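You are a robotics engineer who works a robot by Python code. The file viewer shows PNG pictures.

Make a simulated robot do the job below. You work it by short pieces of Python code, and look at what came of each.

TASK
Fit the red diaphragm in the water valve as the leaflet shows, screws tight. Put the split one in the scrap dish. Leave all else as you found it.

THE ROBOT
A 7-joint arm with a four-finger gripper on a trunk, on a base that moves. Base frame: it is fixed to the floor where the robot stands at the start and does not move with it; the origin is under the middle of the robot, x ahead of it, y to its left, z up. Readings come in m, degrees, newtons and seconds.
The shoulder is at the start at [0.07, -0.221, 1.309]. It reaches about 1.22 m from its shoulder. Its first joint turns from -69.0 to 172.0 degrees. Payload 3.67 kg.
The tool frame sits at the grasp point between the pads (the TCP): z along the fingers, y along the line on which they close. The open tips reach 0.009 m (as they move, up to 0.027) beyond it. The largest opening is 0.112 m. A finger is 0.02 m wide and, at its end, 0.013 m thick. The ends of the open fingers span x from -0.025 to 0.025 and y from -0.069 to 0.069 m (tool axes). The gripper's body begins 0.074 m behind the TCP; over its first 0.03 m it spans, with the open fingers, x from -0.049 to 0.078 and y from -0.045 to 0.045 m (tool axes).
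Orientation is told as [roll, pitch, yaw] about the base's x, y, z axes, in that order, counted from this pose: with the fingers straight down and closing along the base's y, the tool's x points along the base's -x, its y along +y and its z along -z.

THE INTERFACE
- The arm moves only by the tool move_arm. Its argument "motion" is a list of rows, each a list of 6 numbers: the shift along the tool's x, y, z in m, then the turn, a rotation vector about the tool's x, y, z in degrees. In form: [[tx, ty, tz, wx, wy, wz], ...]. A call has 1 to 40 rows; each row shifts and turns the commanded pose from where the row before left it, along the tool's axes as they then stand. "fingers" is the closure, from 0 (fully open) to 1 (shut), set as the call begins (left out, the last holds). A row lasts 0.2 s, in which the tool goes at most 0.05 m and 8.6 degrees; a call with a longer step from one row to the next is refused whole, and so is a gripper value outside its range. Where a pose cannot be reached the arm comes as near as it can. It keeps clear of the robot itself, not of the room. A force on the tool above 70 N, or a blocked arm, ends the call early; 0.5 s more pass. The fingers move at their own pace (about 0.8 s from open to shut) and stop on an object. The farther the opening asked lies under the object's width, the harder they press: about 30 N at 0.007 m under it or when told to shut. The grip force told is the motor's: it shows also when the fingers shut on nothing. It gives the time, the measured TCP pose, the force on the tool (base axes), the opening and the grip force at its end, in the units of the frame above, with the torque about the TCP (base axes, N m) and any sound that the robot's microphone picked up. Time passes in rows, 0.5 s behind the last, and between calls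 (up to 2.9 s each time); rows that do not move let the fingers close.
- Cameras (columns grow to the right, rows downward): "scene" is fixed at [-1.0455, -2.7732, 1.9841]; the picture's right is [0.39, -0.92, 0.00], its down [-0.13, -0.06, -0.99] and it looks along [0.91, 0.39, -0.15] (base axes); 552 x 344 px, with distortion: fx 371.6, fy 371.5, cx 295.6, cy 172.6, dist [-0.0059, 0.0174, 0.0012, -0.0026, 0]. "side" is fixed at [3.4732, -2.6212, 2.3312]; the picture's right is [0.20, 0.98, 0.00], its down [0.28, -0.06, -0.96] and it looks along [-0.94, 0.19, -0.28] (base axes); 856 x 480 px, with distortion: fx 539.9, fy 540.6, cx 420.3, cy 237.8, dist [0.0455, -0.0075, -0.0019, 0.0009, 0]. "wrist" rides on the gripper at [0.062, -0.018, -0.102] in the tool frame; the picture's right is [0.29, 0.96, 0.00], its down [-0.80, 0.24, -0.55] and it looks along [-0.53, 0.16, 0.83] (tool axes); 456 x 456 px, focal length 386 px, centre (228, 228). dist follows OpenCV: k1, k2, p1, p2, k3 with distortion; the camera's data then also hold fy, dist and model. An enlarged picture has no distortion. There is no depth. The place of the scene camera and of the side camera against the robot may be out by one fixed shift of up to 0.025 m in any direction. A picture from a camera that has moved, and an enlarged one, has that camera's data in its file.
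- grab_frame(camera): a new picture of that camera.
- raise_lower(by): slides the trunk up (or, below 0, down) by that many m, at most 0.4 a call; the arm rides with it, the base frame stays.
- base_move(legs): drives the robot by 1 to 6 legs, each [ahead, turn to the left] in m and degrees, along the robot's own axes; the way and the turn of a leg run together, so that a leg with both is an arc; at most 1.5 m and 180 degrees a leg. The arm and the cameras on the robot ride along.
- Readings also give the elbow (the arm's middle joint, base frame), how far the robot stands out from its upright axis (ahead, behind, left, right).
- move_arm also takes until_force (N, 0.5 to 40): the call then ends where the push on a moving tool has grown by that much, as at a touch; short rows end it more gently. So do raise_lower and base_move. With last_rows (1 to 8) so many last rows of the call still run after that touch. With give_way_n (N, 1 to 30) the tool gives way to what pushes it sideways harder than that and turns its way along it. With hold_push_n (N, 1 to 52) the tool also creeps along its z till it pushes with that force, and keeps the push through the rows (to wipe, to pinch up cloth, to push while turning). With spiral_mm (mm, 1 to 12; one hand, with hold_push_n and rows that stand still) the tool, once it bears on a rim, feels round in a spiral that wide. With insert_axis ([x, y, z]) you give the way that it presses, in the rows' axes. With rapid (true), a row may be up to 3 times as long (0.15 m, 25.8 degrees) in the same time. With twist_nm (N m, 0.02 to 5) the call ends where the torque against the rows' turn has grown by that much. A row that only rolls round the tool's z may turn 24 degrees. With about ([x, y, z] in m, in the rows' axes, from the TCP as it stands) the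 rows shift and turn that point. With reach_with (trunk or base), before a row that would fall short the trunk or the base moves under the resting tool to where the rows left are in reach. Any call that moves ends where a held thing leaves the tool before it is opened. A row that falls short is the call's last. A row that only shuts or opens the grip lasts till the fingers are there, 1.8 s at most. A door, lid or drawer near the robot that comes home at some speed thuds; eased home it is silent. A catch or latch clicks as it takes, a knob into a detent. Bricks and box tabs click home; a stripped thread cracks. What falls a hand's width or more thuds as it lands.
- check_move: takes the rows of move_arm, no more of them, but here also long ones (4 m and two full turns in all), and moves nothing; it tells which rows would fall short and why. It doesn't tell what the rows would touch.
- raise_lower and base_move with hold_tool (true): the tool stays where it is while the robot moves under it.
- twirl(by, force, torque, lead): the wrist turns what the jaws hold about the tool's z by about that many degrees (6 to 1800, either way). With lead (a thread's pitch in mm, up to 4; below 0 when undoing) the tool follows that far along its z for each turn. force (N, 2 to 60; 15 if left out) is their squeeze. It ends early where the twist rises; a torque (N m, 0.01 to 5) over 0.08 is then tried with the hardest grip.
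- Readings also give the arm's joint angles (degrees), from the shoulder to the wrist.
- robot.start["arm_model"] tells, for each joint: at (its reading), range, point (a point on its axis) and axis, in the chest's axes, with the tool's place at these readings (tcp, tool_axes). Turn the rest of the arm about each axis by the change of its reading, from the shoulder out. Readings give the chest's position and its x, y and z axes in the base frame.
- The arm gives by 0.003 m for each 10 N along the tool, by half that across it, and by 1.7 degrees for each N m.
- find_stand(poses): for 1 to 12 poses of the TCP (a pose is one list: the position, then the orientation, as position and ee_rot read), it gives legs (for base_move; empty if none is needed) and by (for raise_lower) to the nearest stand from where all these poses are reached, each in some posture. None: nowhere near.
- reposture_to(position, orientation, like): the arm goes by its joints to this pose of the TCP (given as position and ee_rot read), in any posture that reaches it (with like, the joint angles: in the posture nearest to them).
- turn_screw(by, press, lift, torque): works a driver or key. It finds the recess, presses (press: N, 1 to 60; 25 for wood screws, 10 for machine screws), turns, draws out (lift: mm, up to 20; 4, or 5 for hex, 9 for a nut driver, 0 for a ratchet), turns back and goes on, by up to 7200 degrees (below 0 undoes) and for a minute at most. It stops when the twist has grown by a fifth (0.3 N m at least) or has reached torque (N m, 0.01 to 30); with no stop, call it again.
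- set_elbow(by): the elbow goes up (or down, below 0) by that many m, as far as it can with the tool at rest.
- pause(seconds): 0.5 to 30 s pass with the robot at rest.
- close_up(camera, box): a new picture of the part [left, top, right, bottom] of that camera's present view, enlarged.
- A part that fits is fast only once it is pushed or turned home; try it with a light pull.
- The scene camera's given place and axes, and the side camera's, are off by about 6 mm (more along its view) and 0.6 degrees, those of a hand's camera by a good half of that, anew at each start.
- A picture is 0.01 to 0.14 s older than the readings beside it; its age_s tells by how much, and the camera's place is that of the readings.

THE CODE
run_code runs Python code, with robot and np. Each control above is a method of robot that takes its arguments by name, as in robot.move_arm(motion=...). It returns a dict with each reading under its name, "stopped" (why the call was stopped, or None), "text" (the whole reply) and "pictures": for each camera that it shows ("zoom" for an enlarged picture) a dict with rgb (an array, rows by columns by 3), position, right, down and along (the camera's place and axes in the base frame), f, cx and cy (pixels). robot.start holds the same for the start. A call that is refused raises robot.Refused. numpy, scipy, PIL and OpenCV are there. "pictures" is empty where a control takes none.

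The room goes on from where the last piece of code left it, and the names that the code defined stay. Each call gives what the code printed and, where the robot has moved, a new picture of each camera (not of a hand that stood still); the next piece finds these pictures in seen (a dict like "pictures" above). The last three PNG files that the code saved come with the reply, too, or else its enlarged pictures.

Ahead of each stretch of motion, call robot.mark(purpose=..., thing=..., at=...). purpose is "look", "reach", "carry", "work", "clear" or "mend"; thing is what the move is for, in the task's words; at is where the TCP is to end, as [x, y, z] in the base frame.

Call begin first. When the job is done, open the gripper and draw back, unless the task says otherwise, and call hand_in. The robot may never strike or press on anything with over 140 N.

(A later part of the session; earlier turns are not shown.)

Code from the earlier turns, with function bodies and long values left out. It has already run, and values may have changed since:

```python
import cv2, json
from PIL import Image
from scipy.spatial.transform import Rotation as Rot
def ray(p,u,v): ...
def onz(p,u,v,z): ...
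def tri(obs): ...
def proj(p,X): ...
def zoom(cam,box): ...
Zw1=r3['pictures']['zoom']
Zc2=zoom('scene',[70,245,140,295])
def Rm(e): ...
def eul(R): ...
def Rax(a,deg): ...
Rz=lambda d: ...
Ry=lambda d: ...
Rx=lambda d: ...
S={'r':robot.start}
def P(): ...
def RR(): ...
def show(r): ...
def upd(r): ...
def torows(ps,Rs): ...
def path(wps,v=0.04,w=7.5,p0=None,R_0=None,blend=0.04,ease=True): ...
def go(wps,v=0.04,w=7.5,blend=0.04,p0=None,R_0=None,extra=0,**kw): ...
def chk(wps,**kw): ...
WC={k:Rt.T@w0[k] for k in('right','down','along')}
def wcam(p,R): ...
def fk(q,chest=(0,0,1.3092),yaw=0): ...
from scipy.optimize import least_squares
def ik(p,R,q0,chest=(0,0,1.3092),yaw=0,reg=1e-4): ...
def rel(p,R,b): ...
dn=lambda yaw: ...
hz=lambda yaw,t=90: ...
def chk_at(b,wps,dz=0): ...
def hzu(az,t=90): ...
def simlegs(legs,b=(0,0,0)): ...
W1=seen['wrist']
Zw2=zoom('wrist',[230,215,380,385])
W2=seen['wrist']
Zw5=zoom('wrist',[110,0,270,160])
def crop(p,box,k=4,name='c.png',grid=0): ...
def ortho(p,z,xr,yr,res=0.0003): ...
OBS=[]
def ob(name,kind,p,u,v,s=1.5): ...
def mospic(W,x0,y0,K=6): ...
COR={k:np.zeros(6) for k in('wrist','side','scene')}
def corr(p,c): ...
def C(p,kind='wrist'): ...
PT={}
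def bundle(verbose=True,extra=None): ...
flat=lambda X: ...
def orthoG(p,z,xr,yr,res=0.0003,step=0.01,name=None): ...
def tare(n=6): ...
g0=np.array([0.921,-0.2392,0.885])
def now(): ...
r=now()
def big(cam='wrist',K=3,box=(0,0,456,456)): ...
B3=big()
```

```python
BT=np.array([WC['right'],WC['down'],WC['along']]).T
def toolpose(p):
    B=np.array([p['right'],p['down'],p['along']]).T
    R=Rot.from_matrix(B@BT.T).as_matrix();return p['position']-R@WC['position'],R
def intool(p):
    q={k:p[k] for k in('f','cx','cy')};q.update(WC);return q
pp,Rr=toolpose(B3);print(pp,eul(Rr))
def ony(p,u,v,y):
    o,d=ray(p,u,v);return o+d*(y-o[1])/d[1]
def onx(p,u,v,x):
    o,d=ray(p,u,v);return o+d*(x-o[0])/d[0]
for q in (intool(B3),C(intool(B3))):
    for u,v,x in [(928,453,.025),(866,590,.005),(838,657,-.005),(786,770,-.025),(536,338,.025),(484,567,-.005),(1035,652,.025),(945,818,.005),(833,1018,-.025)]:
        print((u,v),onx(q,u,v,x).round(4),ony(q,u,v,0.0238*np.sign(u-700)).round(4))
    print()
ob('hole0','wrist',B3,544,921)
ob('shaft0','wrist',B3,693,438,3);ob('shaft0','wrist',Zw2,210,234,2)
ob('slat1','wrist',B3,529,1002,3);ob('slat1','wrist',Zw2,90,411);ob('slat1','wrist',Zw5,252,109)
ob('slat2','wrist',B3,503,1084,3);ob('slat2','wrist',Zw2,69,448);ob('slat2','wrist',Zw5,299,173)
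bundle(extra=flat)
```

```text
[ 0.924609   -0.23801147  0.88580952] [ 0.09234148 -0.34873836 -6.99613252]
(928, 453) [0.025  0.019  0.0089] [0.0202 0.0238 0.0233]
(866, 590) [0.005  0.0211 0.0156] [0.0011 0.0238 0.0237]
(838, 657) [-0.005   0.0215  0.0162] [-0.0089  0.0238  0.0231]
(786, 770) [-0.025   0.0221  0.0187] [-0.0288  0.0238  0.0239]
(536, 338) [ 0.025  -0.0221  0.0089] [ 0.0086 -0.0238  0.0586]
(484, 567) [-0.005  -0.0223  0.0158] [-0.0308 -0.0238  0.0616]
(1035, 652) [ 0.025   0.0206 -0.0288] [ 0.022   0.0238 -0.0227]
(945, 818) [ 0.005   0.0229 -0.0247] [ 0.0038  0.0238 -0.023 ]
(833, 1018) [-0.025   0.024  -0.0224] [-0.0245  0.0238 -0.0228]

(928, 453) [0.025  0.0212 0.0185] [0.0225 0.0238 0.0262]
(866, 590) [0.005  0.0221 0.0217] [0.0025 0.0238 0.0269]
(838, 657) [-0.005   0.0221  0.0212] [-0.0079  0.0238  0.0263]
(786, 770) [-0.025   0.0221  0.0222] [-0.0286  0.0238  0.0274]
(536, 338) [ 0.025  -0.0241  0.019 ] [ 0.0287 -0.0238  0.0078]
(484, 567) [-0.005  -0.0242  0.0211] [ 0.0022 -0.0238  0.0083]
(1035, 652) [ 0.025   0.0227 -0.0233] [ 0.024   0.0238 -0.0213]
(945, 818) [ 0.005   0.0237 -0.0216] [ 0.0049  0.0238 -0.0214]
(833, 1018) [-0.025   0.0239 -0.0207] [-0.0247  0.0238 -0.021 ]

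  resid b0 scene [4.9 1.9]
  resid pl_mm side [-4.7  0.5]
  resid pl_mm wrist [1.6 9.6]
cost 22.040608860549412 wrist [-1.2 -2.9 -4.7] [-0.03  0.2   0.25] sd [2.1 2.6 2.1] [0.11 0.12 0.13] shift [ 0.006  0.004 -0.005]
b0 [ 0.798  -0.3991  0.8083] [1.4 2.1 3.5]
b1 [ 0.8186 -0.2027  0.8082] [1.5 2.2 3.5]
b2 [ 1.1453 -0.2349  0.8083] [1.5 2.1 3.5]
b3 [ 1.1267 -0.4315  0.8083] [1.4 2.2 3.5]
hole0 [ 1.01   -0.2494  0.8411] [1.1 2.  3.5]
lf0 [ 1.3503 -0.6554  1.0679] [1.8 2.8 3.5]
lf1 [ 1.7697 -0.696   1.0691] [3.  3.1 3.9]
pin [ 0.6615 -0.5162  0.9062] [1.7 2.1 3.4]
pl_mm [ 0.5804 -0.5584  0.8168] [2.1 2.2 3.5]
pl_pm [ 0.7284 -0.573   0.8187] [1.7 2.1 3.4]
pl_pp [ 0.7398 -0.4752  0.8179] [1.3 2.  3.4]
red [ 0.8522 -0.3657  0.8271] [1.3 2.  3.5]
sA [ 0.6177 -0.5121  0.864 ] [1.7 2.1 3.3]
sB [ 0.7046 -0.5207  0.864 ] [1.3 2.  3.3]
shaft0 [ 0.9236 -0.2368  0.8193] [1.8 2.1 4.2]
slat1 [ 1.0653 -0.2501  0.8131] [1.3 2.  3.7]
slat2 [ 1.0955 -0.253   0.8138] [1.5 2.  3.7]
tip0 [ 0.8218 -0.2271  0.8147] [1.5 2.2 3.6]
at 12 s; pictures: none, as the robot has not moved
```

```python
PADOBS=[(intool(B3),u,v,x,sy) for u,v,x,sy in [(928,453,.0245,1),(866,590,.0055,1),(838,657,-.0055,1),(786,770,-.0245,1),(536,338,.0245,-1),(484,567,-.0055,-1)]]
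def bundle(verbose=True,extra=None):
    names=sorted({o[0] for o in OBS});kinds=['wrist','side','scene']
    x0=np.r_[np.concatenate([COR[k] for k in kinds]),np.zeros(3),0.0235,0.024,np.concatenate([PT[n] if n in PT else tri([(o[2],o[3],o[4]) for o in OBS if o[0]==n])[0] for n in names])]
    Bs={k:np.array([robot.start['pictures'][k][a] for a in('right','down','along')]).T for k in kinds}
    def f(x,det=False):
        c={k:x[6*i:6*i+6] for i,k in enumerate(kinds)};sh=x[18:21];X={n:x[23+3*i:26+3*i] for i,n in enumerate(names)}
        r=[]
        for n,k,p,u,v,s in OBS:
            q=corr(p,c[k]);e=proj(q,X[n])-[u,v]
            d=np.linalg.norm(X[n]-q['position']);sg=np.hypot(s,q['f']*(0.0005/d if k=='wrist' else 0))
            r+=list(e/sg)
            if det and np.linalg.norm(e/sg)>1.5: print('  resid',n,k,e.round(1))
        for p,u,v,xx,sy in PADOBS:
            e=proj(corr(p,c['wrist']),[xx,sy*x[21],x[22]])-[u,v];r+=list(e/5)
        r+=[(x[21]-0.0235)/0.001,(x[22]-0.024)/0.002]
        r+=list(c['wrist'][:3]/0.003)+list(c['wrist'][3:]/0.005)
        for k in kinds[1:]: r+=list((c[k][:3]-Bs[k].T@sh)/[0.005,0.005,0.01])+list(c[k][3:]/0.008)
        r+=list(sh/0.015)
        if extra: r+=list(extra(X))
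        return np.array(r)
    s=least_squares(f,x0,loss='soft_l1',f_scale=2,x_scale=0.001)
    cov=np.linalg.inv(s.jac.T@s.jac);sd=np.sqrt(np.diag(cov))
    for i,k in enumerate(kinds): COR[k]=s.x[6*i:6*i+6]
    for i,n in enumerate(names): PT[n]=s.x[23+3*i:26+3*i]
    if verbose:
        f(s.x,True);print('cost',round(s.cost,1),'wrist',(COR['wrist'][:3]*1e3).round(1),np.degrees(COR['wrist'][3:]).round(2),'sd',(sd[:3]*1e3).round(1),np.degrees(sd[3:6]).round(2),'pad',s.x[21:23].round(4))
        for i,n in enumerate(names):
            if verbose is True or n in verbose: print(n,PT[n].round(4),(sd[23+3*i:26+3*i]*1e3).round(1))
bundle(['b1','tip0','hole0','sA','sB','red','pin'],flat)
print(toolpose(W2)[0],toolpose(W1)[0])
xr=(0.84,1.07);yr=(-0.31,-0.17);res=0.0002
a=orthoG(C(B3),0.821,xr,yr,res)
def px(X): return (int((X[0]-xr[0])/res),int((yr[1]-X[1])/res))
gp=np.array([0.9225,-0.239,0.837]);Rg=dn(-6.6)
for sx in(1,-1):
    for sy in(1,-1):
        q=[px(gp+Rg@[sx*x,sy*y,0]) for x,y in[(.005,.0235),(.025,.0235),(.025,.0365),(.005,.0365)]]
        cv2.polylines(a,[np.array(q)],True,(255,0,0),1)
cv2.line(a,px(gp+Rg@[.1,0,0]),px(gp+Rg@[-.12,0,0]),(0,255,0),1)
Image.fromarray(a).save('o1.png')
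for u,v in[(0,497),(180,540)]: print('dish rim',onz(C(B3),u,v,0.829))
for u,v in[(0,422),(180,468)]: print('dish foot',onz(C(B3),u,v,0.809))
for u,v in[(1247,0),(1027,478),(790,960),(692,1188)]: print('table edge',onz(C(B3),u,v,0.8015))
```

```text
resid b0 scene [4.9 1.9]
  resid pl_mm side [-4.4  0.5]
  resid pl_mm wrist [1.6 9.7]
cost 22.4 wrist [ 0.1 -2.9 -5.3] [-0.02  0.15  0.23] sd [0.4 0.9 1. ] [0.11 0.1  0.12] pad [0.0236 0.0231]
b1 [ 0.8183 -0.2017  0.8082] [1.1 1.1 1.9]
hole0 [ 1.01   -0.2484  0.841 ] [0.9 0.6 1.8]
pin [ 0.661  -0.5154  0.9064] [1.3 1.  1.8]
red [ 0.8519 -0.3649  0.8272] [1.  0.8 2. ]
sA [ 0.6172 -0.5113  0.8643] [1.3 1.  1.8]
sB [ 0.7041 -0.52    0.8643] [0.8 0.7 1.8]
tip0 [ 0.8214 -0.2261  0.8147] [1.1 1.1 2.1]
[ 0.96788837 -0.14314621  1.10009691] [ 0.69406451 -0.38311442  1.04684135]
dish rim [ 0.94622977 -0.3388333   0.829     ]
dish rim [ 0.94919518 -0.31241691  0.829     ]
dish foot [ 0.94353042 -0.34770996  0.809     ]
dish foot [ 0.94696678 -0.31918016  0.809     ]
table edge [ 0.8528902  -0.16812927  0.8015    ]
table edge [ 0.92798642 -0.17476001  0.8015    ]
table edge [ 1.05473076 -0.18943148  0.8015    ]
table edge [ 1.14912051 -0.19652784  0.8015    ]
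at 12 s; pictures: o1.png
```

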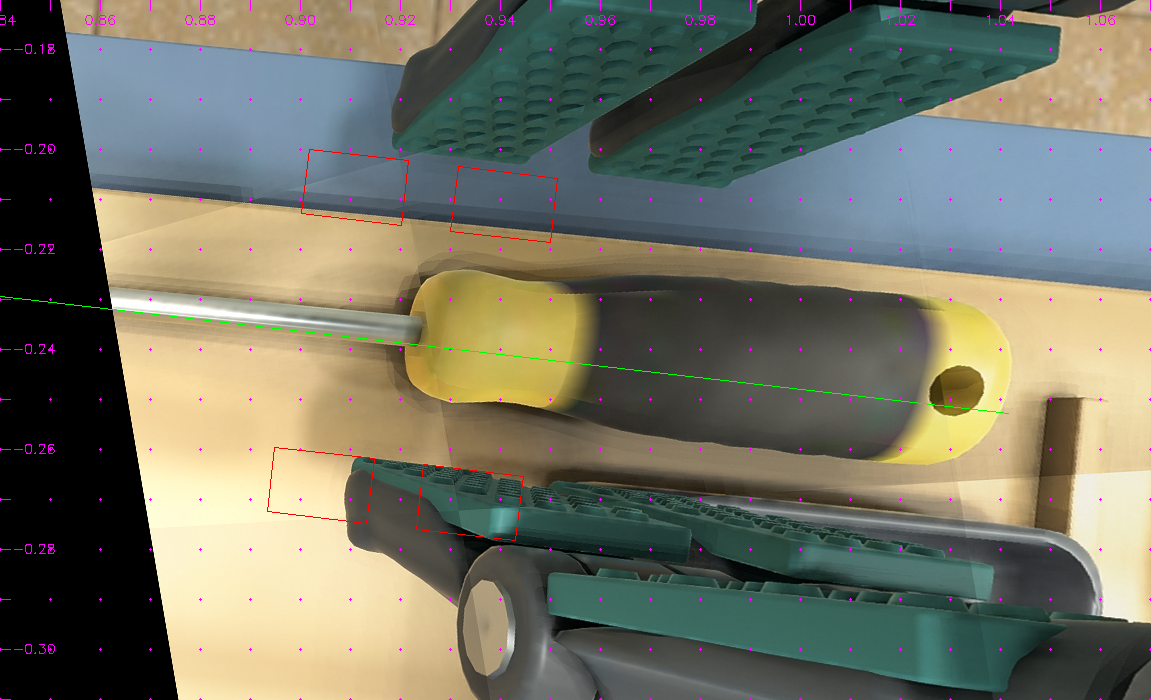

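```python
def settle():
    p=robot.grab_frame(camera='wrist')['pictures']['wrist'];a,R=toolpose(p)
    S['r']=dict(S['r']);S['r']['position']=a.tolist();S['r']['ee_rot']=eul(R).tolist();S['pic']=p
    print('rest',a.round(4),eul(R).round(2));return p
def grip(c,n=1,**kw): return upd(robot.move_arm(motion=[[0.]*6]*n,fingers=c,**kw))
settle()
GD=np.array([0.924,-0.2365,0.8365]);RD=dn(-6.4)
robot.mark(purpose='reach',thing='screwdriver',at=GD.tolist())
go([(GD,RD)],v=0.02)
grip(1.0)
settle()
B4=big(K=2,box=(114,60,342,400));crop(B4,[0,0,456,912],1,'b.png',50)
```

```text
rest [ 0.9246 -0.238   0.8858] [ 0.09 -0.35 -7.  ]
t 13.5 pos [0.9212, -0.2376, 0.8351] rot [0.1, -0.3, -6.1] F [-0.9, 0.4, -0.1] T [-0.02, 0.03, -0.01] open 0.0467 grip 0.0 q [114.9, 9.2, -26.9, 105.4, -116.4, 23.2, 102.5] stopped None
t 14.3 pos [0.9208, -0.2371, 0.8347] rot [0.1, -0.3, -6.1] F [-0.2, 1.0, 0.9] T [-0.01, 0.06, -0.01] open 0.0268 grip 29.0 q [114.9, 9.1, -26.8, 105.4, -116.3, 23.2, 102.4] stopped None
rest [ 0.9215 -0.2376  0.8346] [ 0.16 -0.14 -6.16]
at 14 s; pictures: scene, wrist, side, b.png
```

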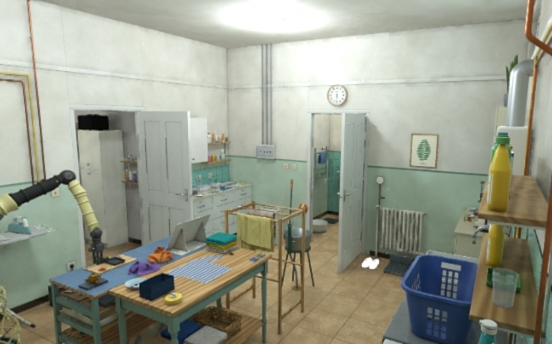

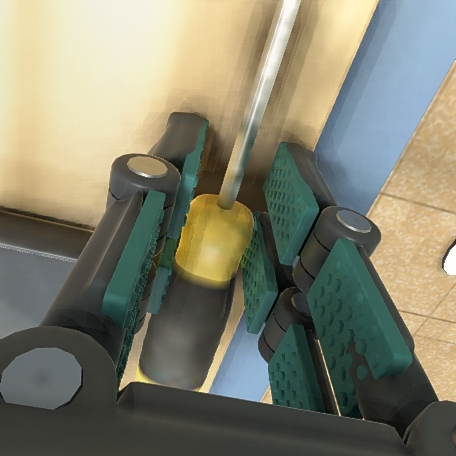

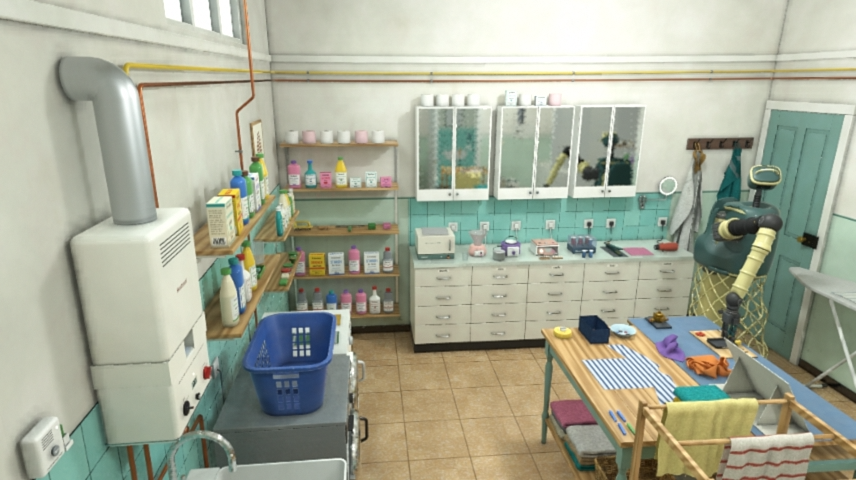

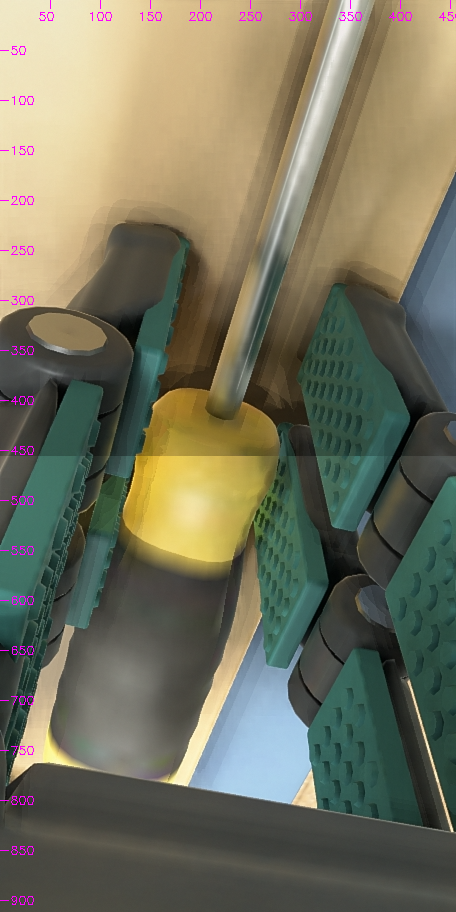

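```python
CMD={'p':np.array([0.9210,-0.2375,0.8351]),'R':Rm([0.1,-0.2,-6.15])}
LOG=[]
def apply_rows(p,R,rows):
    for r in rows:
        p=p+R@np.array(r[:3]);R=R@Rot.from_rotvec(np.radians(r[3:])).as_matrix()
    return p,R
def resync(): CMD['p']=P();CMD['R']=RR()
def go(wps,v=0.04,w=7.5,blend=0.04,extra=0,pre=0,**kw):
    rows,o=path(wps,v,w,CMD['p'],CMD['R'],blend)
    rows=[[0.]*6]*pre+rows+[[0.]*6]*extra
    assert len(rows)<=40,len(rows)
    r=upd(robot.move_arm(motion=rows,**kw))
    if r['stopped'] or 'short' in r['text']:
        print(r['text']);resync()
    else:
        CMD['p'],CMD['R']=apply_rows(CMD['p'],CMD['R'],rows)
        e=P()-CMD['p'];er=np.degrees(Rot.from_matrix(RR()@CMD['R'].T).as_rotvec());LOG.append((e,er));print('   meas-cmd mm',(e*1e3).round(1),'deg',er.round(2))
    return r
def chk(wps,v=0.04,w=7.5,blend=0.04):
    rows,o=path(wps,v,w,CMD['p'],CMD['R'],blend);r=robot.check_move(motion=rows);print(len(rows),r['text'])
def settle():
    p=robot.grab_frame(camera='wrist')['pictures']['wrist'];a,R=toolpose(p)
    print('   cam-cmd mm',((a-CMD['p'])*1e3).round(1),'deg',np.degrees(Rot.from_matrix(R@CMD['R'].T).as_rotvec()).round(2));return p
HOME_D=(CMD['p'].copy(),CMD['R'].copy())
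nin=np.array([-np.sin(np.radians(5.7)),-np.cos(np.radians(5.7)),0]);E0=np.array([0.725,-0.155,0.801])
pe=E0+nin*0.057+[0,0,0.05];Re=dn(84.3+0.3)
wps=[(CMD['p']+[0,0,0.055],CMD['R']),(pe+[0.03,0,0.035],dn(70)),(pe,Re)]
chk(wps)
robot.mark(purpose='carry',thing='screwdriver',at=(pe-[0,0,0.022]).tolist())
go(wps,extra=2);W5=settle()
B5=big(K=2);crop(B5,[0,0,912,912],1,'b.png',50)
```

```text
15 every row is in reach
t 17.9 pos [0.7216, -0.2102, 0.8522] rot [-0.1, 0.1, 84.5] F [-0.9, -1.0, -0.7] T [0.0, 0.01, 0.04] open 0.0268 grip 29.7 q [131.2, 36.6, -21.7, 129.1, -144.8, -8.9, 17.0] stopped None
   meas-cmd mm [2.3 1.5 1.2] deg [-0.11 -0.09 -0.1 ]
   cam-cmd mm [2.5 1.6 1.4] deg [-0.31 -0.06 -0.21]
at 18 s; pictures: scene, wrist, side, b.png
```

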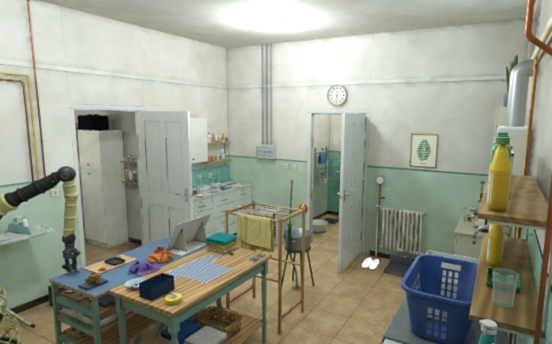

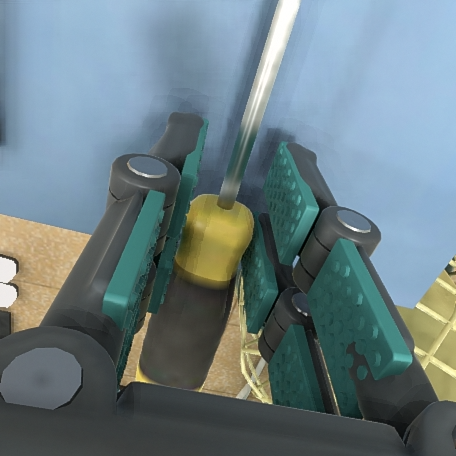

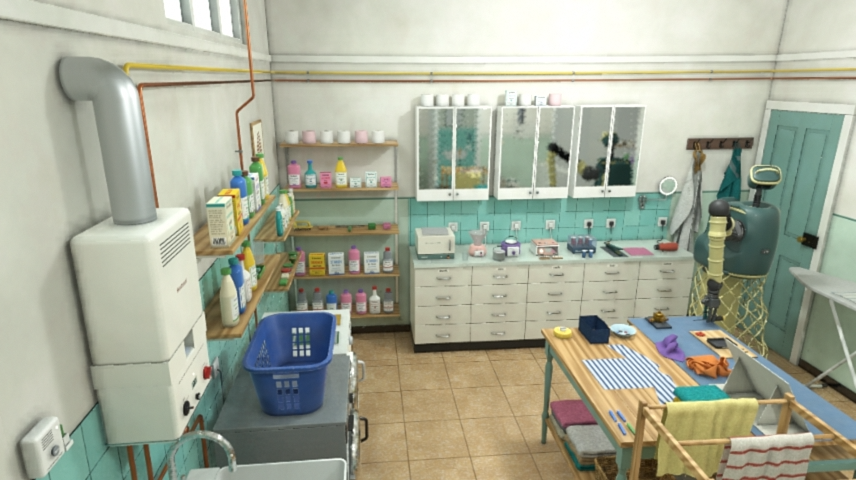

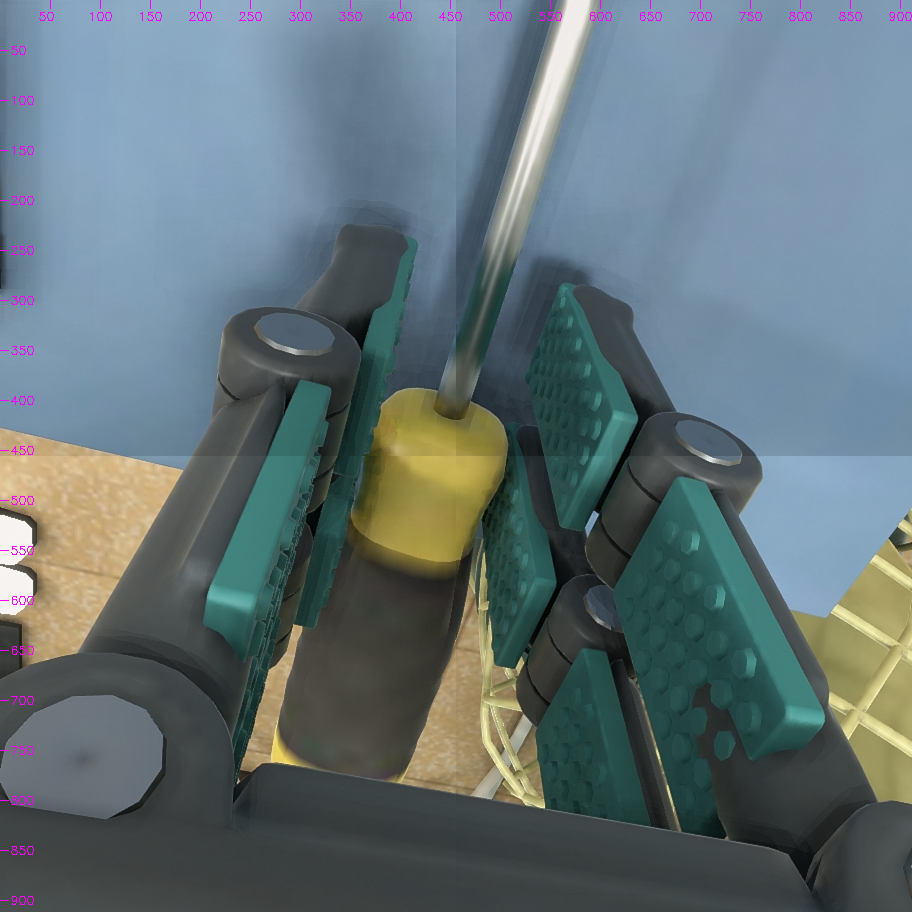

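```python
e1=onz(C(B5),0,427,0.801);e2=onz(C(B5),180,470,0.801);e3=onz(C(B5),826,617,0.801);e4=onz(C(B5),910,512,0.801)
print(e1,e2,e3,e4);d=e3-e1;print('edge angle',np.degrees(np.arctan2(-d[1],-d[0])))
pp,Rr=toolpose(B5);n_=np.array([-d[1],d[0],0]);n_/=np.linalg.norm(n_);print('inward',n_,'tcp inside',(pp-e1)@n_)
# handle length from earlier views
print('butt',onz(C(Zw5),150,64,0.828),onz(C(B3),560,961,0.836),'front',onx(C(intool(B5)),452,412,-0.001),ony(C(intool(B5)),452,412,0.0))
Zs6=zoom('side',[680,285,760,345]);Zc6=zoom('scene',[45,240,125,295])
```

```text
[ 0.82250104 -0.16410854  0.801     ] [ 0.7805098  -0.15950033  0.801     ] [ 0.60036097 -0.14230422  0.801     ] [ 0.59596107 -0.1814176   0.801     ]
edge angle -5.605951406984605
inward [-0.09768628 -0.99521726  0.        ] tcp inside 0.05566460254985451
butt [ 1.0258109  -0.25826187  0.828     ] [ 1.02589407 -0.24411152  0.836     ] front [-0.001       0.00041968  0.01500256] [0.00041912 0.         0.01248621]
at 18 s; pictures: 109_zoom.png, 110_zoom.png
```

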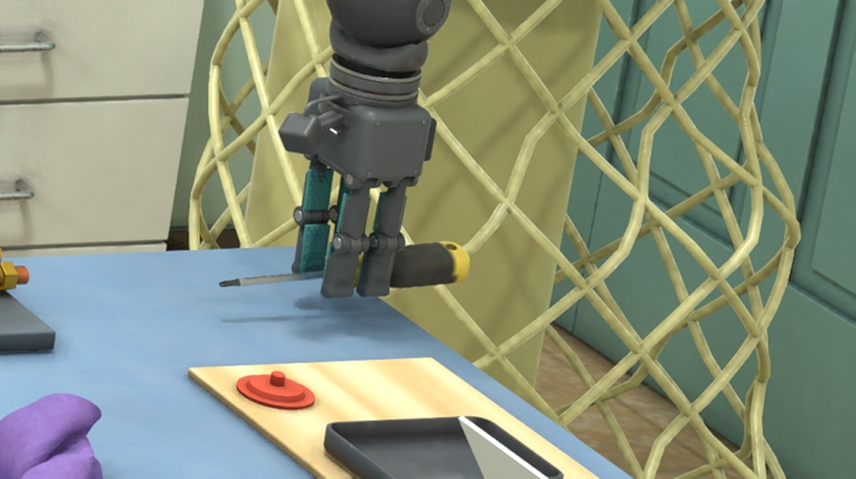

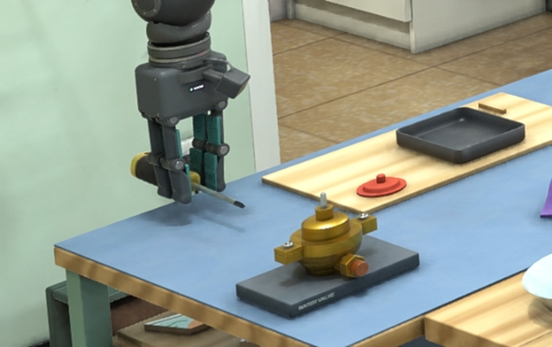

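```python
def wrows(d,n):
    t=CMD['R'].T@np.array(d,float)/n;return [[float(t[0]),float(t[1]),float(t[2]),0,0,0]]*n
def raw(rows,**kw):
    r=upd(robot.move_arm(motion=rows,**kw))
    if r['stopped'] or 'short' in r['text']:
        print(r['text']);resync()
    else:
        CMD['p'],CMD['R']=apply_rows(CMD['p'],CMD['R'],rows);print('   meas-cmd mm',((P()-CMD['p'])*1e3).round(1))
    return r
r=raw(wrows(nin*0.002+[0,0,-0.018],4)+wrows([0,0,-0.012],8),until_force=2.5)
```

```text
t 20.5 pos [0.7212, -0.2159, 0.8271] rot [0.0, 0.2, 84.3] F [0.8, -0.9, -1.5] T [0.0, 0.04, 0.0] open 0.0268 grip 29.9 q [128.8, 39.8, -19.8, 127.3, -141.4, -10.7, 12.1] stopped stopped in row 10: the force on the tool changed by as much as was asked; the commanded pose now lies on the row's line, as far along as the tool got
t: 20.5
position: [0.7212, -0.2159, 0.8271]
ee_rot: [0.0, 0.2, 84.3]
ft_force: [0.8, -0.9, -1.5]
torque: [0.0, 0.04, 0.0]
opening: 0.0268
gripper_force: 29.9
joint angles: [128.8, 39.8, -19.8, 127.3, -141.4, -10.7, 12.1]
elbow: [0.7033, -0.2745, 1.5249]
joints allow a turn about the tool's z of: [210.0, -210.0]
trunk travel left (down, up): [-0.756, 0.084]
robot x, y, heading: [0.3344, 0.2992, -1.9]
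stands out: [0.495, 0.28, 0.3, 0.654]
chest position: [0.3297, 0.2994, 1.3079]
chest axes: [[0.9993, -0.0384, -0.0002], [0.0384, 0.9993, 0.0007], [0.0002, -0.0007, 1.0]]
stopped in row 10: the force on the tool changed by as much as was asked; the commanded pose now lies on the row's line, as far along as the tool got
at 20 s; pictures: scene, wrist, side
```

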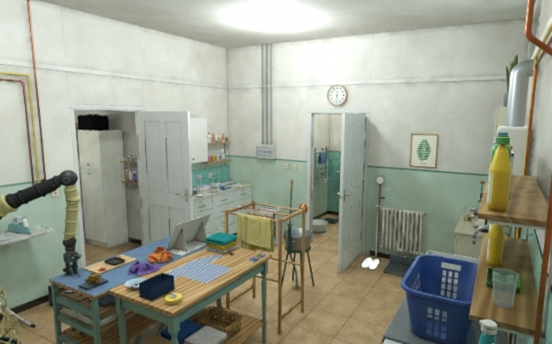

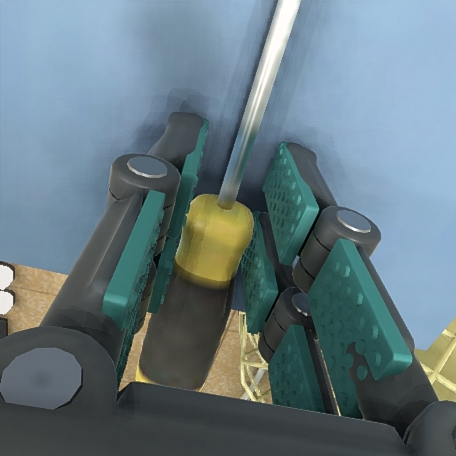

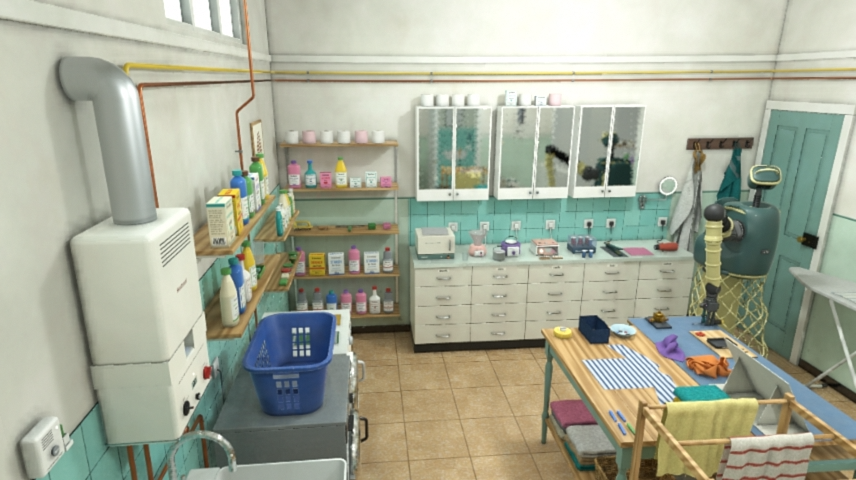

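```python
CMD['p']=np.array([0.7205,-0.2145,0.8268]);CMD['R']=dn(84.5)
EDGE_D=(CMD['p'].copy(),CMD['R'].copy())
robot.mark(purpose='clear',thing='screwdriver',at=CMD['p'].tolist())
grip(0.5);W6=settle()
B6=big(K=2);crop(B6,[0,0,912,912],1,'b.png',50)
Zs7=zoom('side',[685,300,745,340]);Image.fromarray(Zs7['rgb']).save('s.png')
```

```text
t 21.0 pos [0.7209, -0.2156, 0.8267] rot [0.0, 0.1, 84.3] F [-0.4, -0.3, -0.1] T [0.01, 0.01, 0.01] open 0.0558 grip 0.0 q [128.8, 39.9, -19.7, 127.3, -141.5, -10.8, 12.1] stopped None
   cam-cmd mm [ 0.3 -0.1 -0.4] deg [-0.21 -0.05 -0.26]
at 21 s; pictures: scene, wrist, side, b.png, s.png
```

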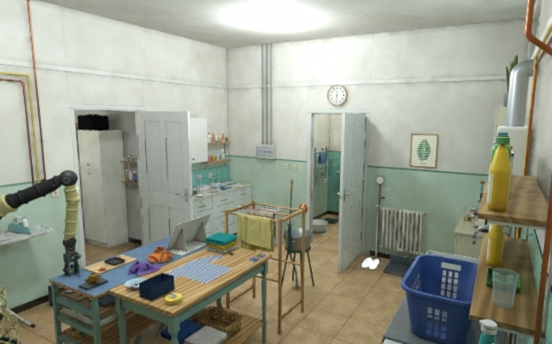

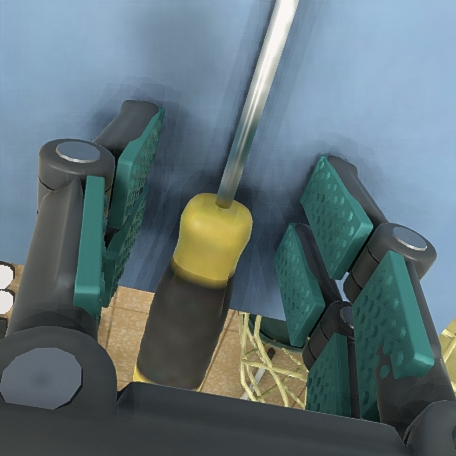

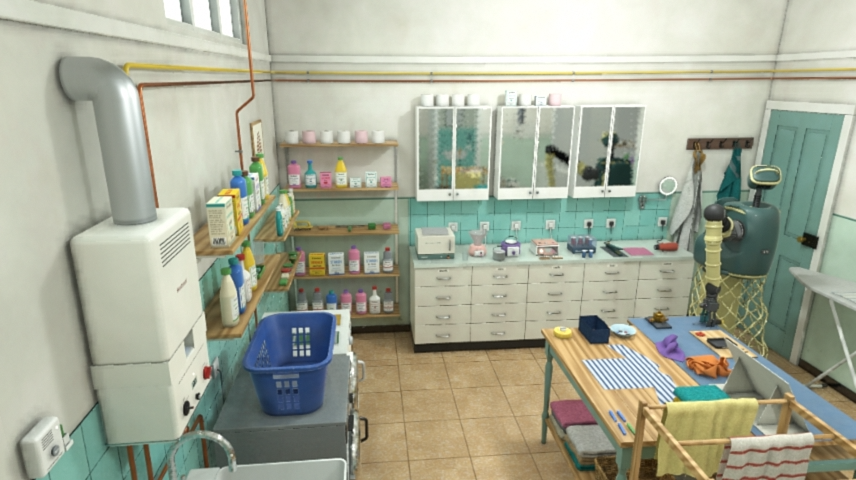

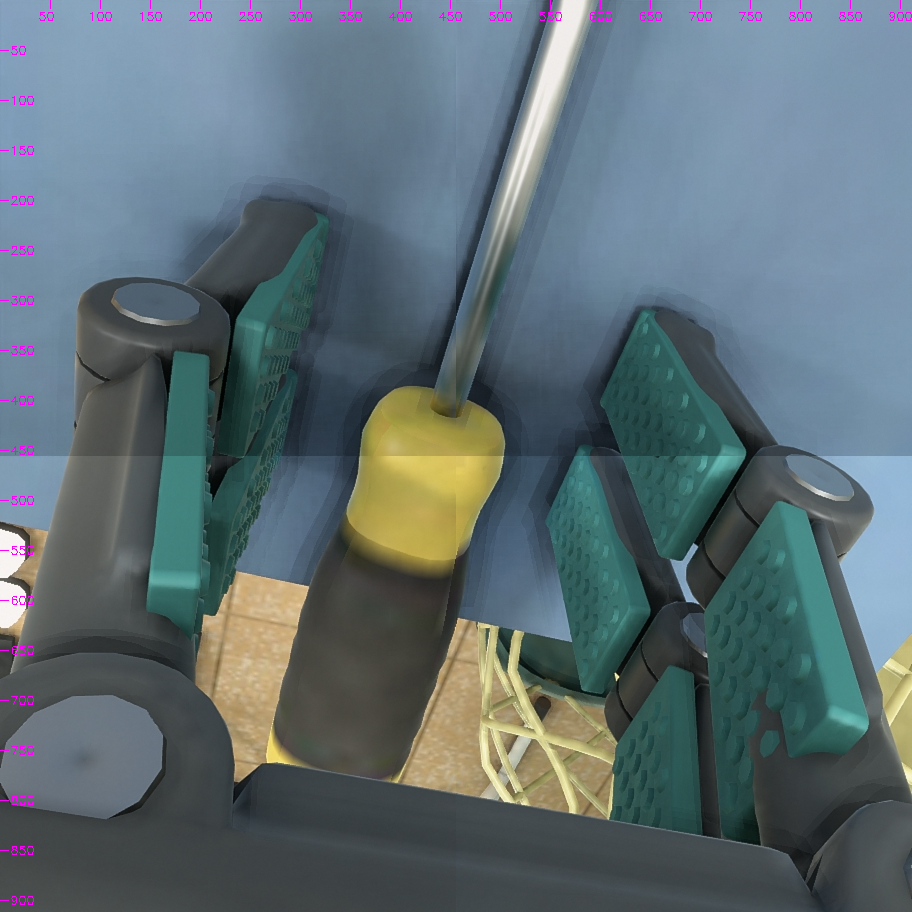

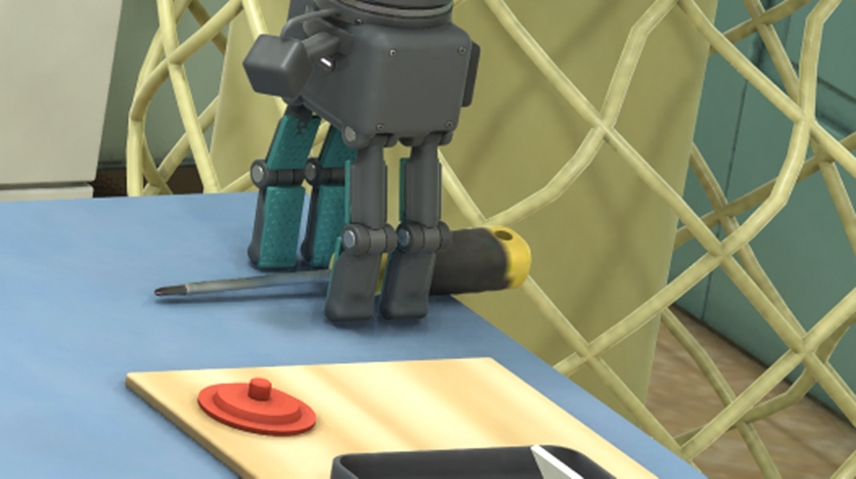

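```python
def dirv(az,tilt): return np.array([np.cos(np.radians(az))*np.cos(np.radians(tilt)),np.sin(np.radians(az))*np.cos(np.radians(tilt)),-np.sin(np.radians(tilt))])
dd=dirv(-95.7,3.4);col=np.array([0.7207,-0.2150,0.813]);butt=col-0.1045*dd;print(butt)
Rh=hzu(-95.7,86.6);print(Rh[:,2],dd,eul(Rh))
pre=butt-0.036*dd
wps=[(CMD['p']+[0.001,0.012,0.045],hzu(-95.7,8)),(butt-0.02*dd+[0,0,0.05],hzu(-95.7,55)),(pre,Rh)]
chk(wps,w=7)
rows,o=path(wps,0.04,7,CMD['p'],CMD['R'])
q=S['r']['joint angles']
for p,R in o: print(p.round(3),round(float(min((p+R@[x,0,.024])[2] for x in(-.025,.025))),3),(p+R@[0,0,.024])[1].round(3))
```

```text
[ 0.73106065 -0.11119972  0.81919752]
[-0.09914493 -0.9933041  -0.05930637] [-0.09914493 -0.9933041  -0.05930637] [-1.52666625e-13  8.66000000e+01  8.43000000e+01]
14 every row is in reach
[ 0.72  -0.214  0.827] 0.803 -0.214
[ 0.721 -0.21   0.845] 0.82 -0.211
[ 0.722 -0.197  0.865] 0.838 -0.201
[ 0.724 -0.182  0.872] 0.841 -0.189
[ 0.725 -0.167  0.871] 0.839 -0.176
[ 0.727 -0.151  0.871] 0.838 -0.163
[ 0.729 -0.135  0.871] 0.837 -0.149
[ 0.73  -0.119  0.871] 0.836 -0.136
[ 0.732 -0.104  0.87 ] 0.836 -0.122
[ 0.733 -0.093  0.866] 0.832 -0.113
[ 0.733 -0.087  0.858] 0.824 -0.109
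[ 0.734 -0.084  0.847] 0.816 -0.106
[ 0.734 -0.08   0.837] 0.807 -0.104
[ 0.734 -0.077  0.827] 0.799 -0.101
[ 0.735 -0.075  0.821] 0.795 -0.099
at 21 s; pictures: scene, wrist, side
```

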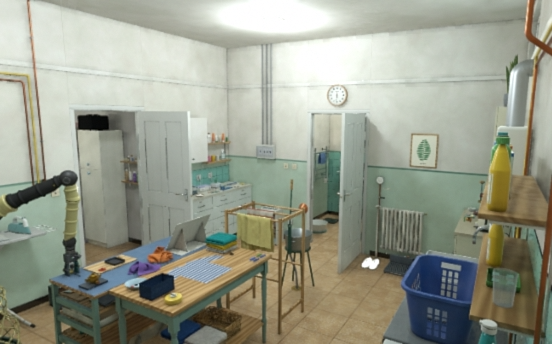

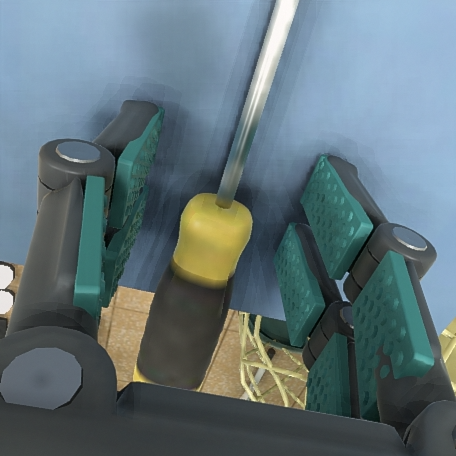

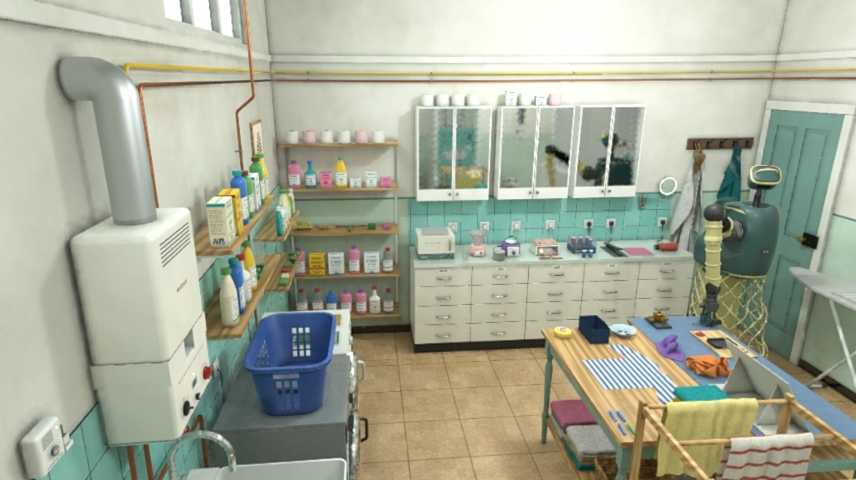

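```python
robot.mark(purpose='reach',thing='screwdriver',at=(butt+0.018*dd).tolist())
go(wps,w=7,extra=1);W7=settle()
B7=big(K=2);crop(B7,[0,0,912,912],1,'b.png',50)
Zs8=zoom('side',[690,300,770,345]);Image.fromarray(Zs8['rgb']).save('s.png')
Zc8=zoom('scene',[45,245,105,290]);Image.fromarray(Zc8['rgb']).save('s2.png')
```

```text
t 24.5 pos [0.7345, -0.0747, 0.8224] rot [1.5, 86.7, 85.8] F [-0.4, 0.1, 0.9] T [0.03, 0.0, 0.01] open 0.0558 grip 0.0 q [92.3, -10.0, 2.4, 114.7, -77.9, -83.7, 22.3] stopped None
   meas-cmd mm [-0.1  0.7  1.1] deg [-0.09  0.1   0.  ]
   cam-cmd mm [-0.4  0.3 -0.4] deg [-0.29  0.06 -0.07]
at 24 s; pictures: scene, wrist, side, b.png, s.png, s2.png
```

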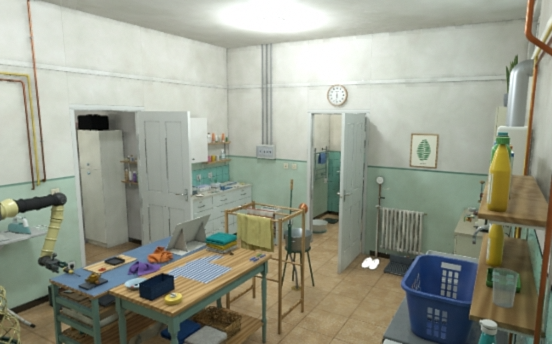

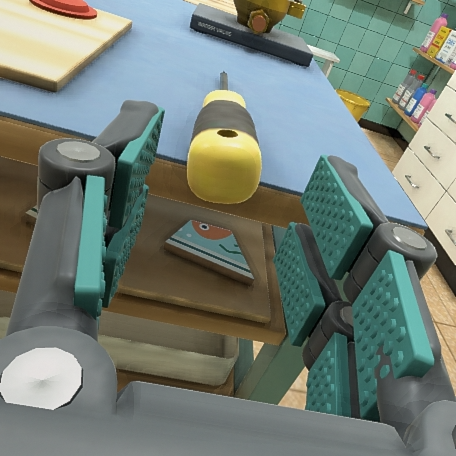

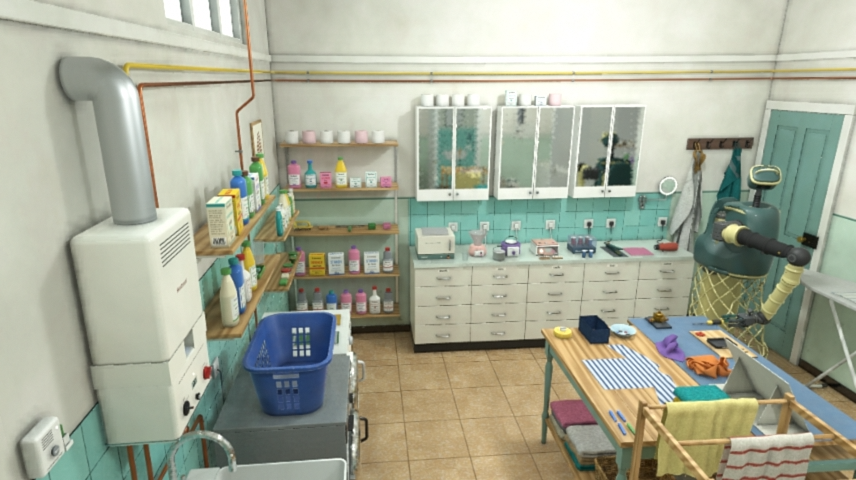

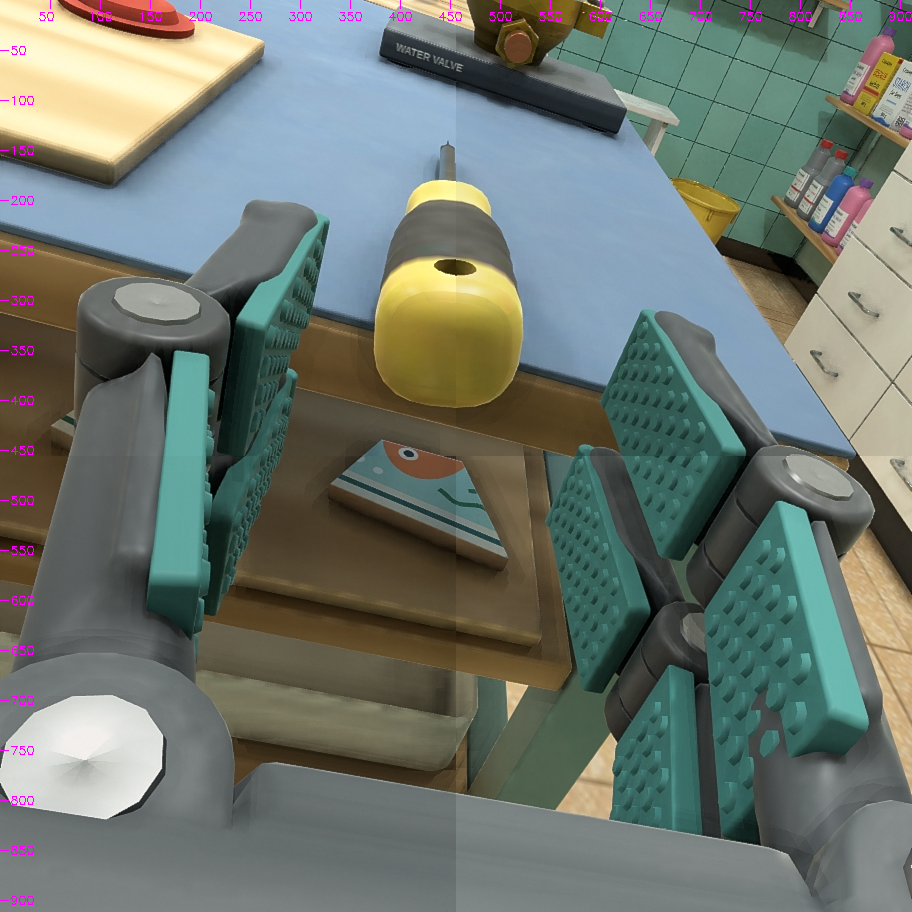

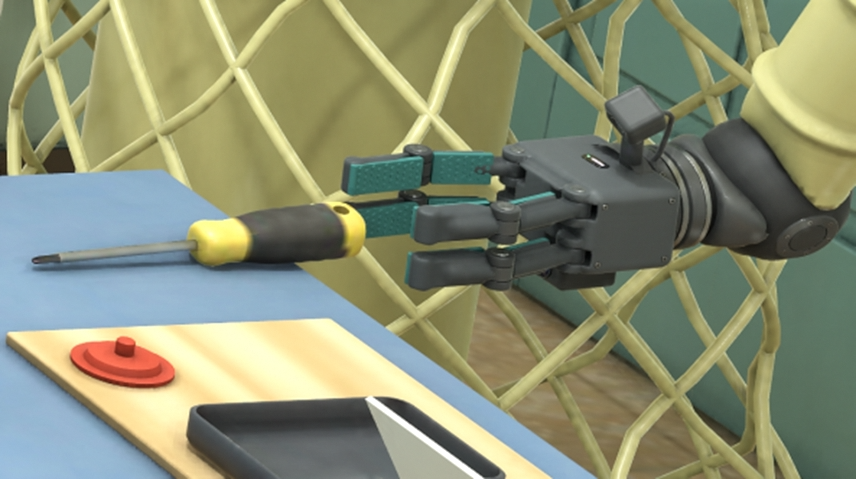

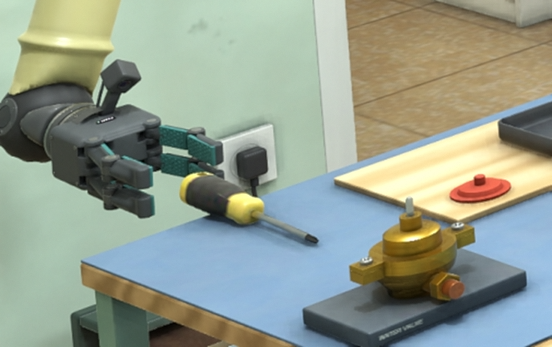

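```python
ob('b1','wrist',B7,112,166,3);ob('b0','wrist',B7,263,40,3);ob('pl_pp','wrist',B7,385,28,3)
for k,p,u,v in[('wrist',B7,853,455),('wrist',B5,826,617),('side',Zs8,163,170),('scene',Zc8,80,262)]: ob('tc',k,p,u,v,2)
for k,p,u,v in[('wrist',B7,447,145),('side',Zs8,32,260),('scene',Zc8,319,242)]: ob('tip1',k,p,u,v,1.5)
for k,p,u,v in[('wrist',B7,455,267),('side',Zs8,342,210)]: ob('hole1',k,p,u,v,1.5)
for k,p,u,v in[('wrist',B6,448,409),('side',Zs8,194,245),('scene',Zc8,262,214)]: ob('shaft1',k,p,u,v,2)
ob('pl_mp','wrist',B7,626,109,3);ob('pl_mp','scene',Zc2,96,280,2);ob('pl_mp','wrist',Zw1,335,95,4)
bundle(['b1','tc','tip1','hole1','shaft1','sA','sB','red','pin','pl_pp','pl_mp'],flat)
pp,Rr=toolpose(B7)
for n in('tip1','shaft1','hole1'): print(n,(Rr.T@(PT[n]-pp)).round(4))
q=C(intool(B7))
a=cv2.cvtColor(B7['rgb'],cv2.COLOR_RGB2BGR)[100:450,300:600];a=cv2.resize(B7['rgb'][100:450,300:600],None,fx=3,fy=3,interpolation=cv2.INTER_CUBIC)
def draw(a,q,pts,off=(0,0),k=1,col=(255,0,0),closed=False):
    u=np.array([(proj(q,X)-off)*k for X in pts]);cv2.polylines(a,[np.round(u*16).astype(np.int32)],closed,col,1,cv2.LINE_AA,4)
th=np.linspace(0,2*np.pi,60)
sq=lambda r,z,n=3.2:[[r*np.sign(np.cos(t))*abs(np.cos(t))**(2/n),r*np.sign(np.sin(t))*abs(np.sin(t))**(2/n),z] for t in th]
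for r_,z_ in[(0.0125,0.04),(0.0155,0.055),(0.016,0.075),(0.013,0.13)]: draw(a,q,sq(r_,z_),(300,100),3)
draw(a,q,[[0,0,0.036],[0,0,0.241]],(300,100),3,(0,255,0))
Image.fromarray(a).save('o.png')
e1=onz(C(B7),0,223,PT['tc'][2]);e2=onz(C(B7),600,392,PT['tc'][2]);print(Rr.T@(e1-pp),Rr.T@(e2-pp))
```

```text
resid b0 scene [5.5 2. ]
  resid pl_mm side [-4.4  0.5]
  resid pl_mm wrist [1.7 9. ]
  resid shaft1 scene [-6.1 -0.9]
cost 30.9 wrist [-0.  -3.8 -5.1] [0.01 0.18 0.25] sd [0.4 0.6 0.7] [0.08 0.09 0.08] pad [0.0238 0.025 ]
b1 [ 0.8174 -0.201   0.8068] [0.7 1.  0.7]
hole1 [ 0.7322 -0.1276  0.8314] [0.6 1.2 0.7]
pin [ 0.6602 -0.5155  0.9055] [1.2 1.  1.1]
pl_mp [ 0.5877 -0.4629  0.8159] [1.9 2.5 1.5]
pl_pp [ 0.7386 -0.4746  0.817 ] [0.8 0.8 0.9]
red [ 0.8512 -0.3649  0.8261] [0.9 0.7 1.1]
sA [ 0.6163 -0.5114  0.8633] [1.1 1.  0.9]
sB [ 0.7033 -0.5201  0.8633] [0.7 0.6 0.9]
shaft1 [ 0.7218 -0.2161  0.8119] [0.7 1.1 1.4]
tc [ 0.5995 -0.1418  0.7987] [0.8 0.8 0.6]
tip1 [ 0.711  -0.3174  0.8055] [0.7 1.1 0.7]
tip1 [-0.0022 -0.0012  0.2439]
shaft1 [-0.0014 -0.0018  0.1418]
hole1 [ 0.0133 -0.0032  0.0517]
[-0.01774886 -0.10848485  0.08189834] [-0.01804352  0.04728571  0.07803754]
at 24 s; pictures: o.png
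```

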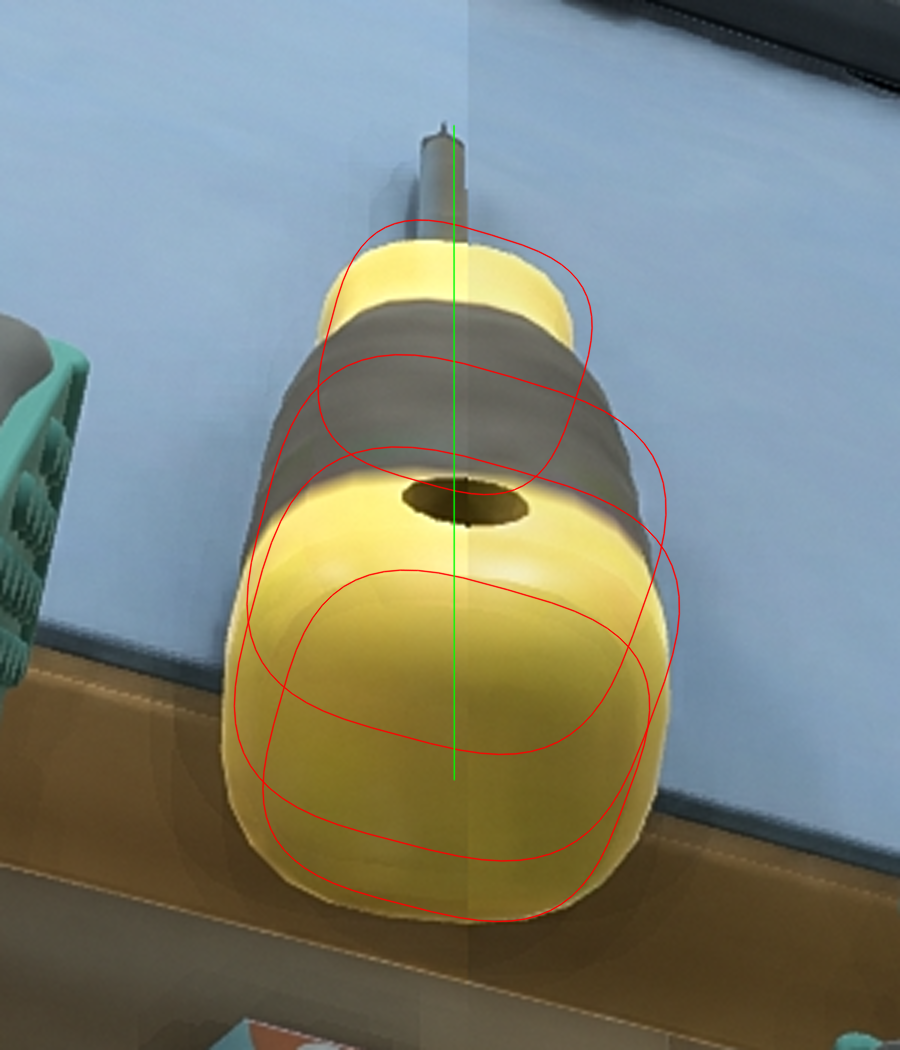

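```python
Rg=CMD['R']@Ry(-0.35)
pg=CMD['p']+CMD['R']@np.array([-0.0011,-0.0010,0.051])
go([(pg,Rg)],v=0.018)
grip(1.0)
EDGE_H=(CMD['p'].copy(),CMD['R'].copy())
W8=settle()
B8=big(K=2);crop(B8,[0,0,912,912],1,'b.png',50)
Zs9=zoom('side',[690,300,770,345]);Image.fromarray(Zs9['rgb']).save('s.png')
```

```text
t 25.7 pos [0.7312, -0.1259, 0.8184] rot [1.7, 86.8, 86.0] F [-1.1, 0.3, -0.1] T [0.06, -0.01, 0.0] open 0.0558 grip 0.0 q [91.1, -7.3, -1.7, 114.8, -82.1, -81.1, 23.1] stopped None
   meas-cmd mm [0.6 0.2 1.2] deg [-0.54  0.15  0.  ]
t 26.9 pos [0.7314, -0.1257, 0.8188] rot [4.3, 86.3, 88.6] F [0.3, 0.2, -0.3] T [0.06, 0.01, -0.01] open 0.032 grip 29.7 q [91.4, -7.2, -1.7, 115.1, -82.4, -80.6, 23.0] stopped None
   cam-cmd mm [ 0.9 -1.5  1.5] deg [0.   0.34 0.05]
at 27 s; pictures: scene, wrist, side, b.png, s.png
```

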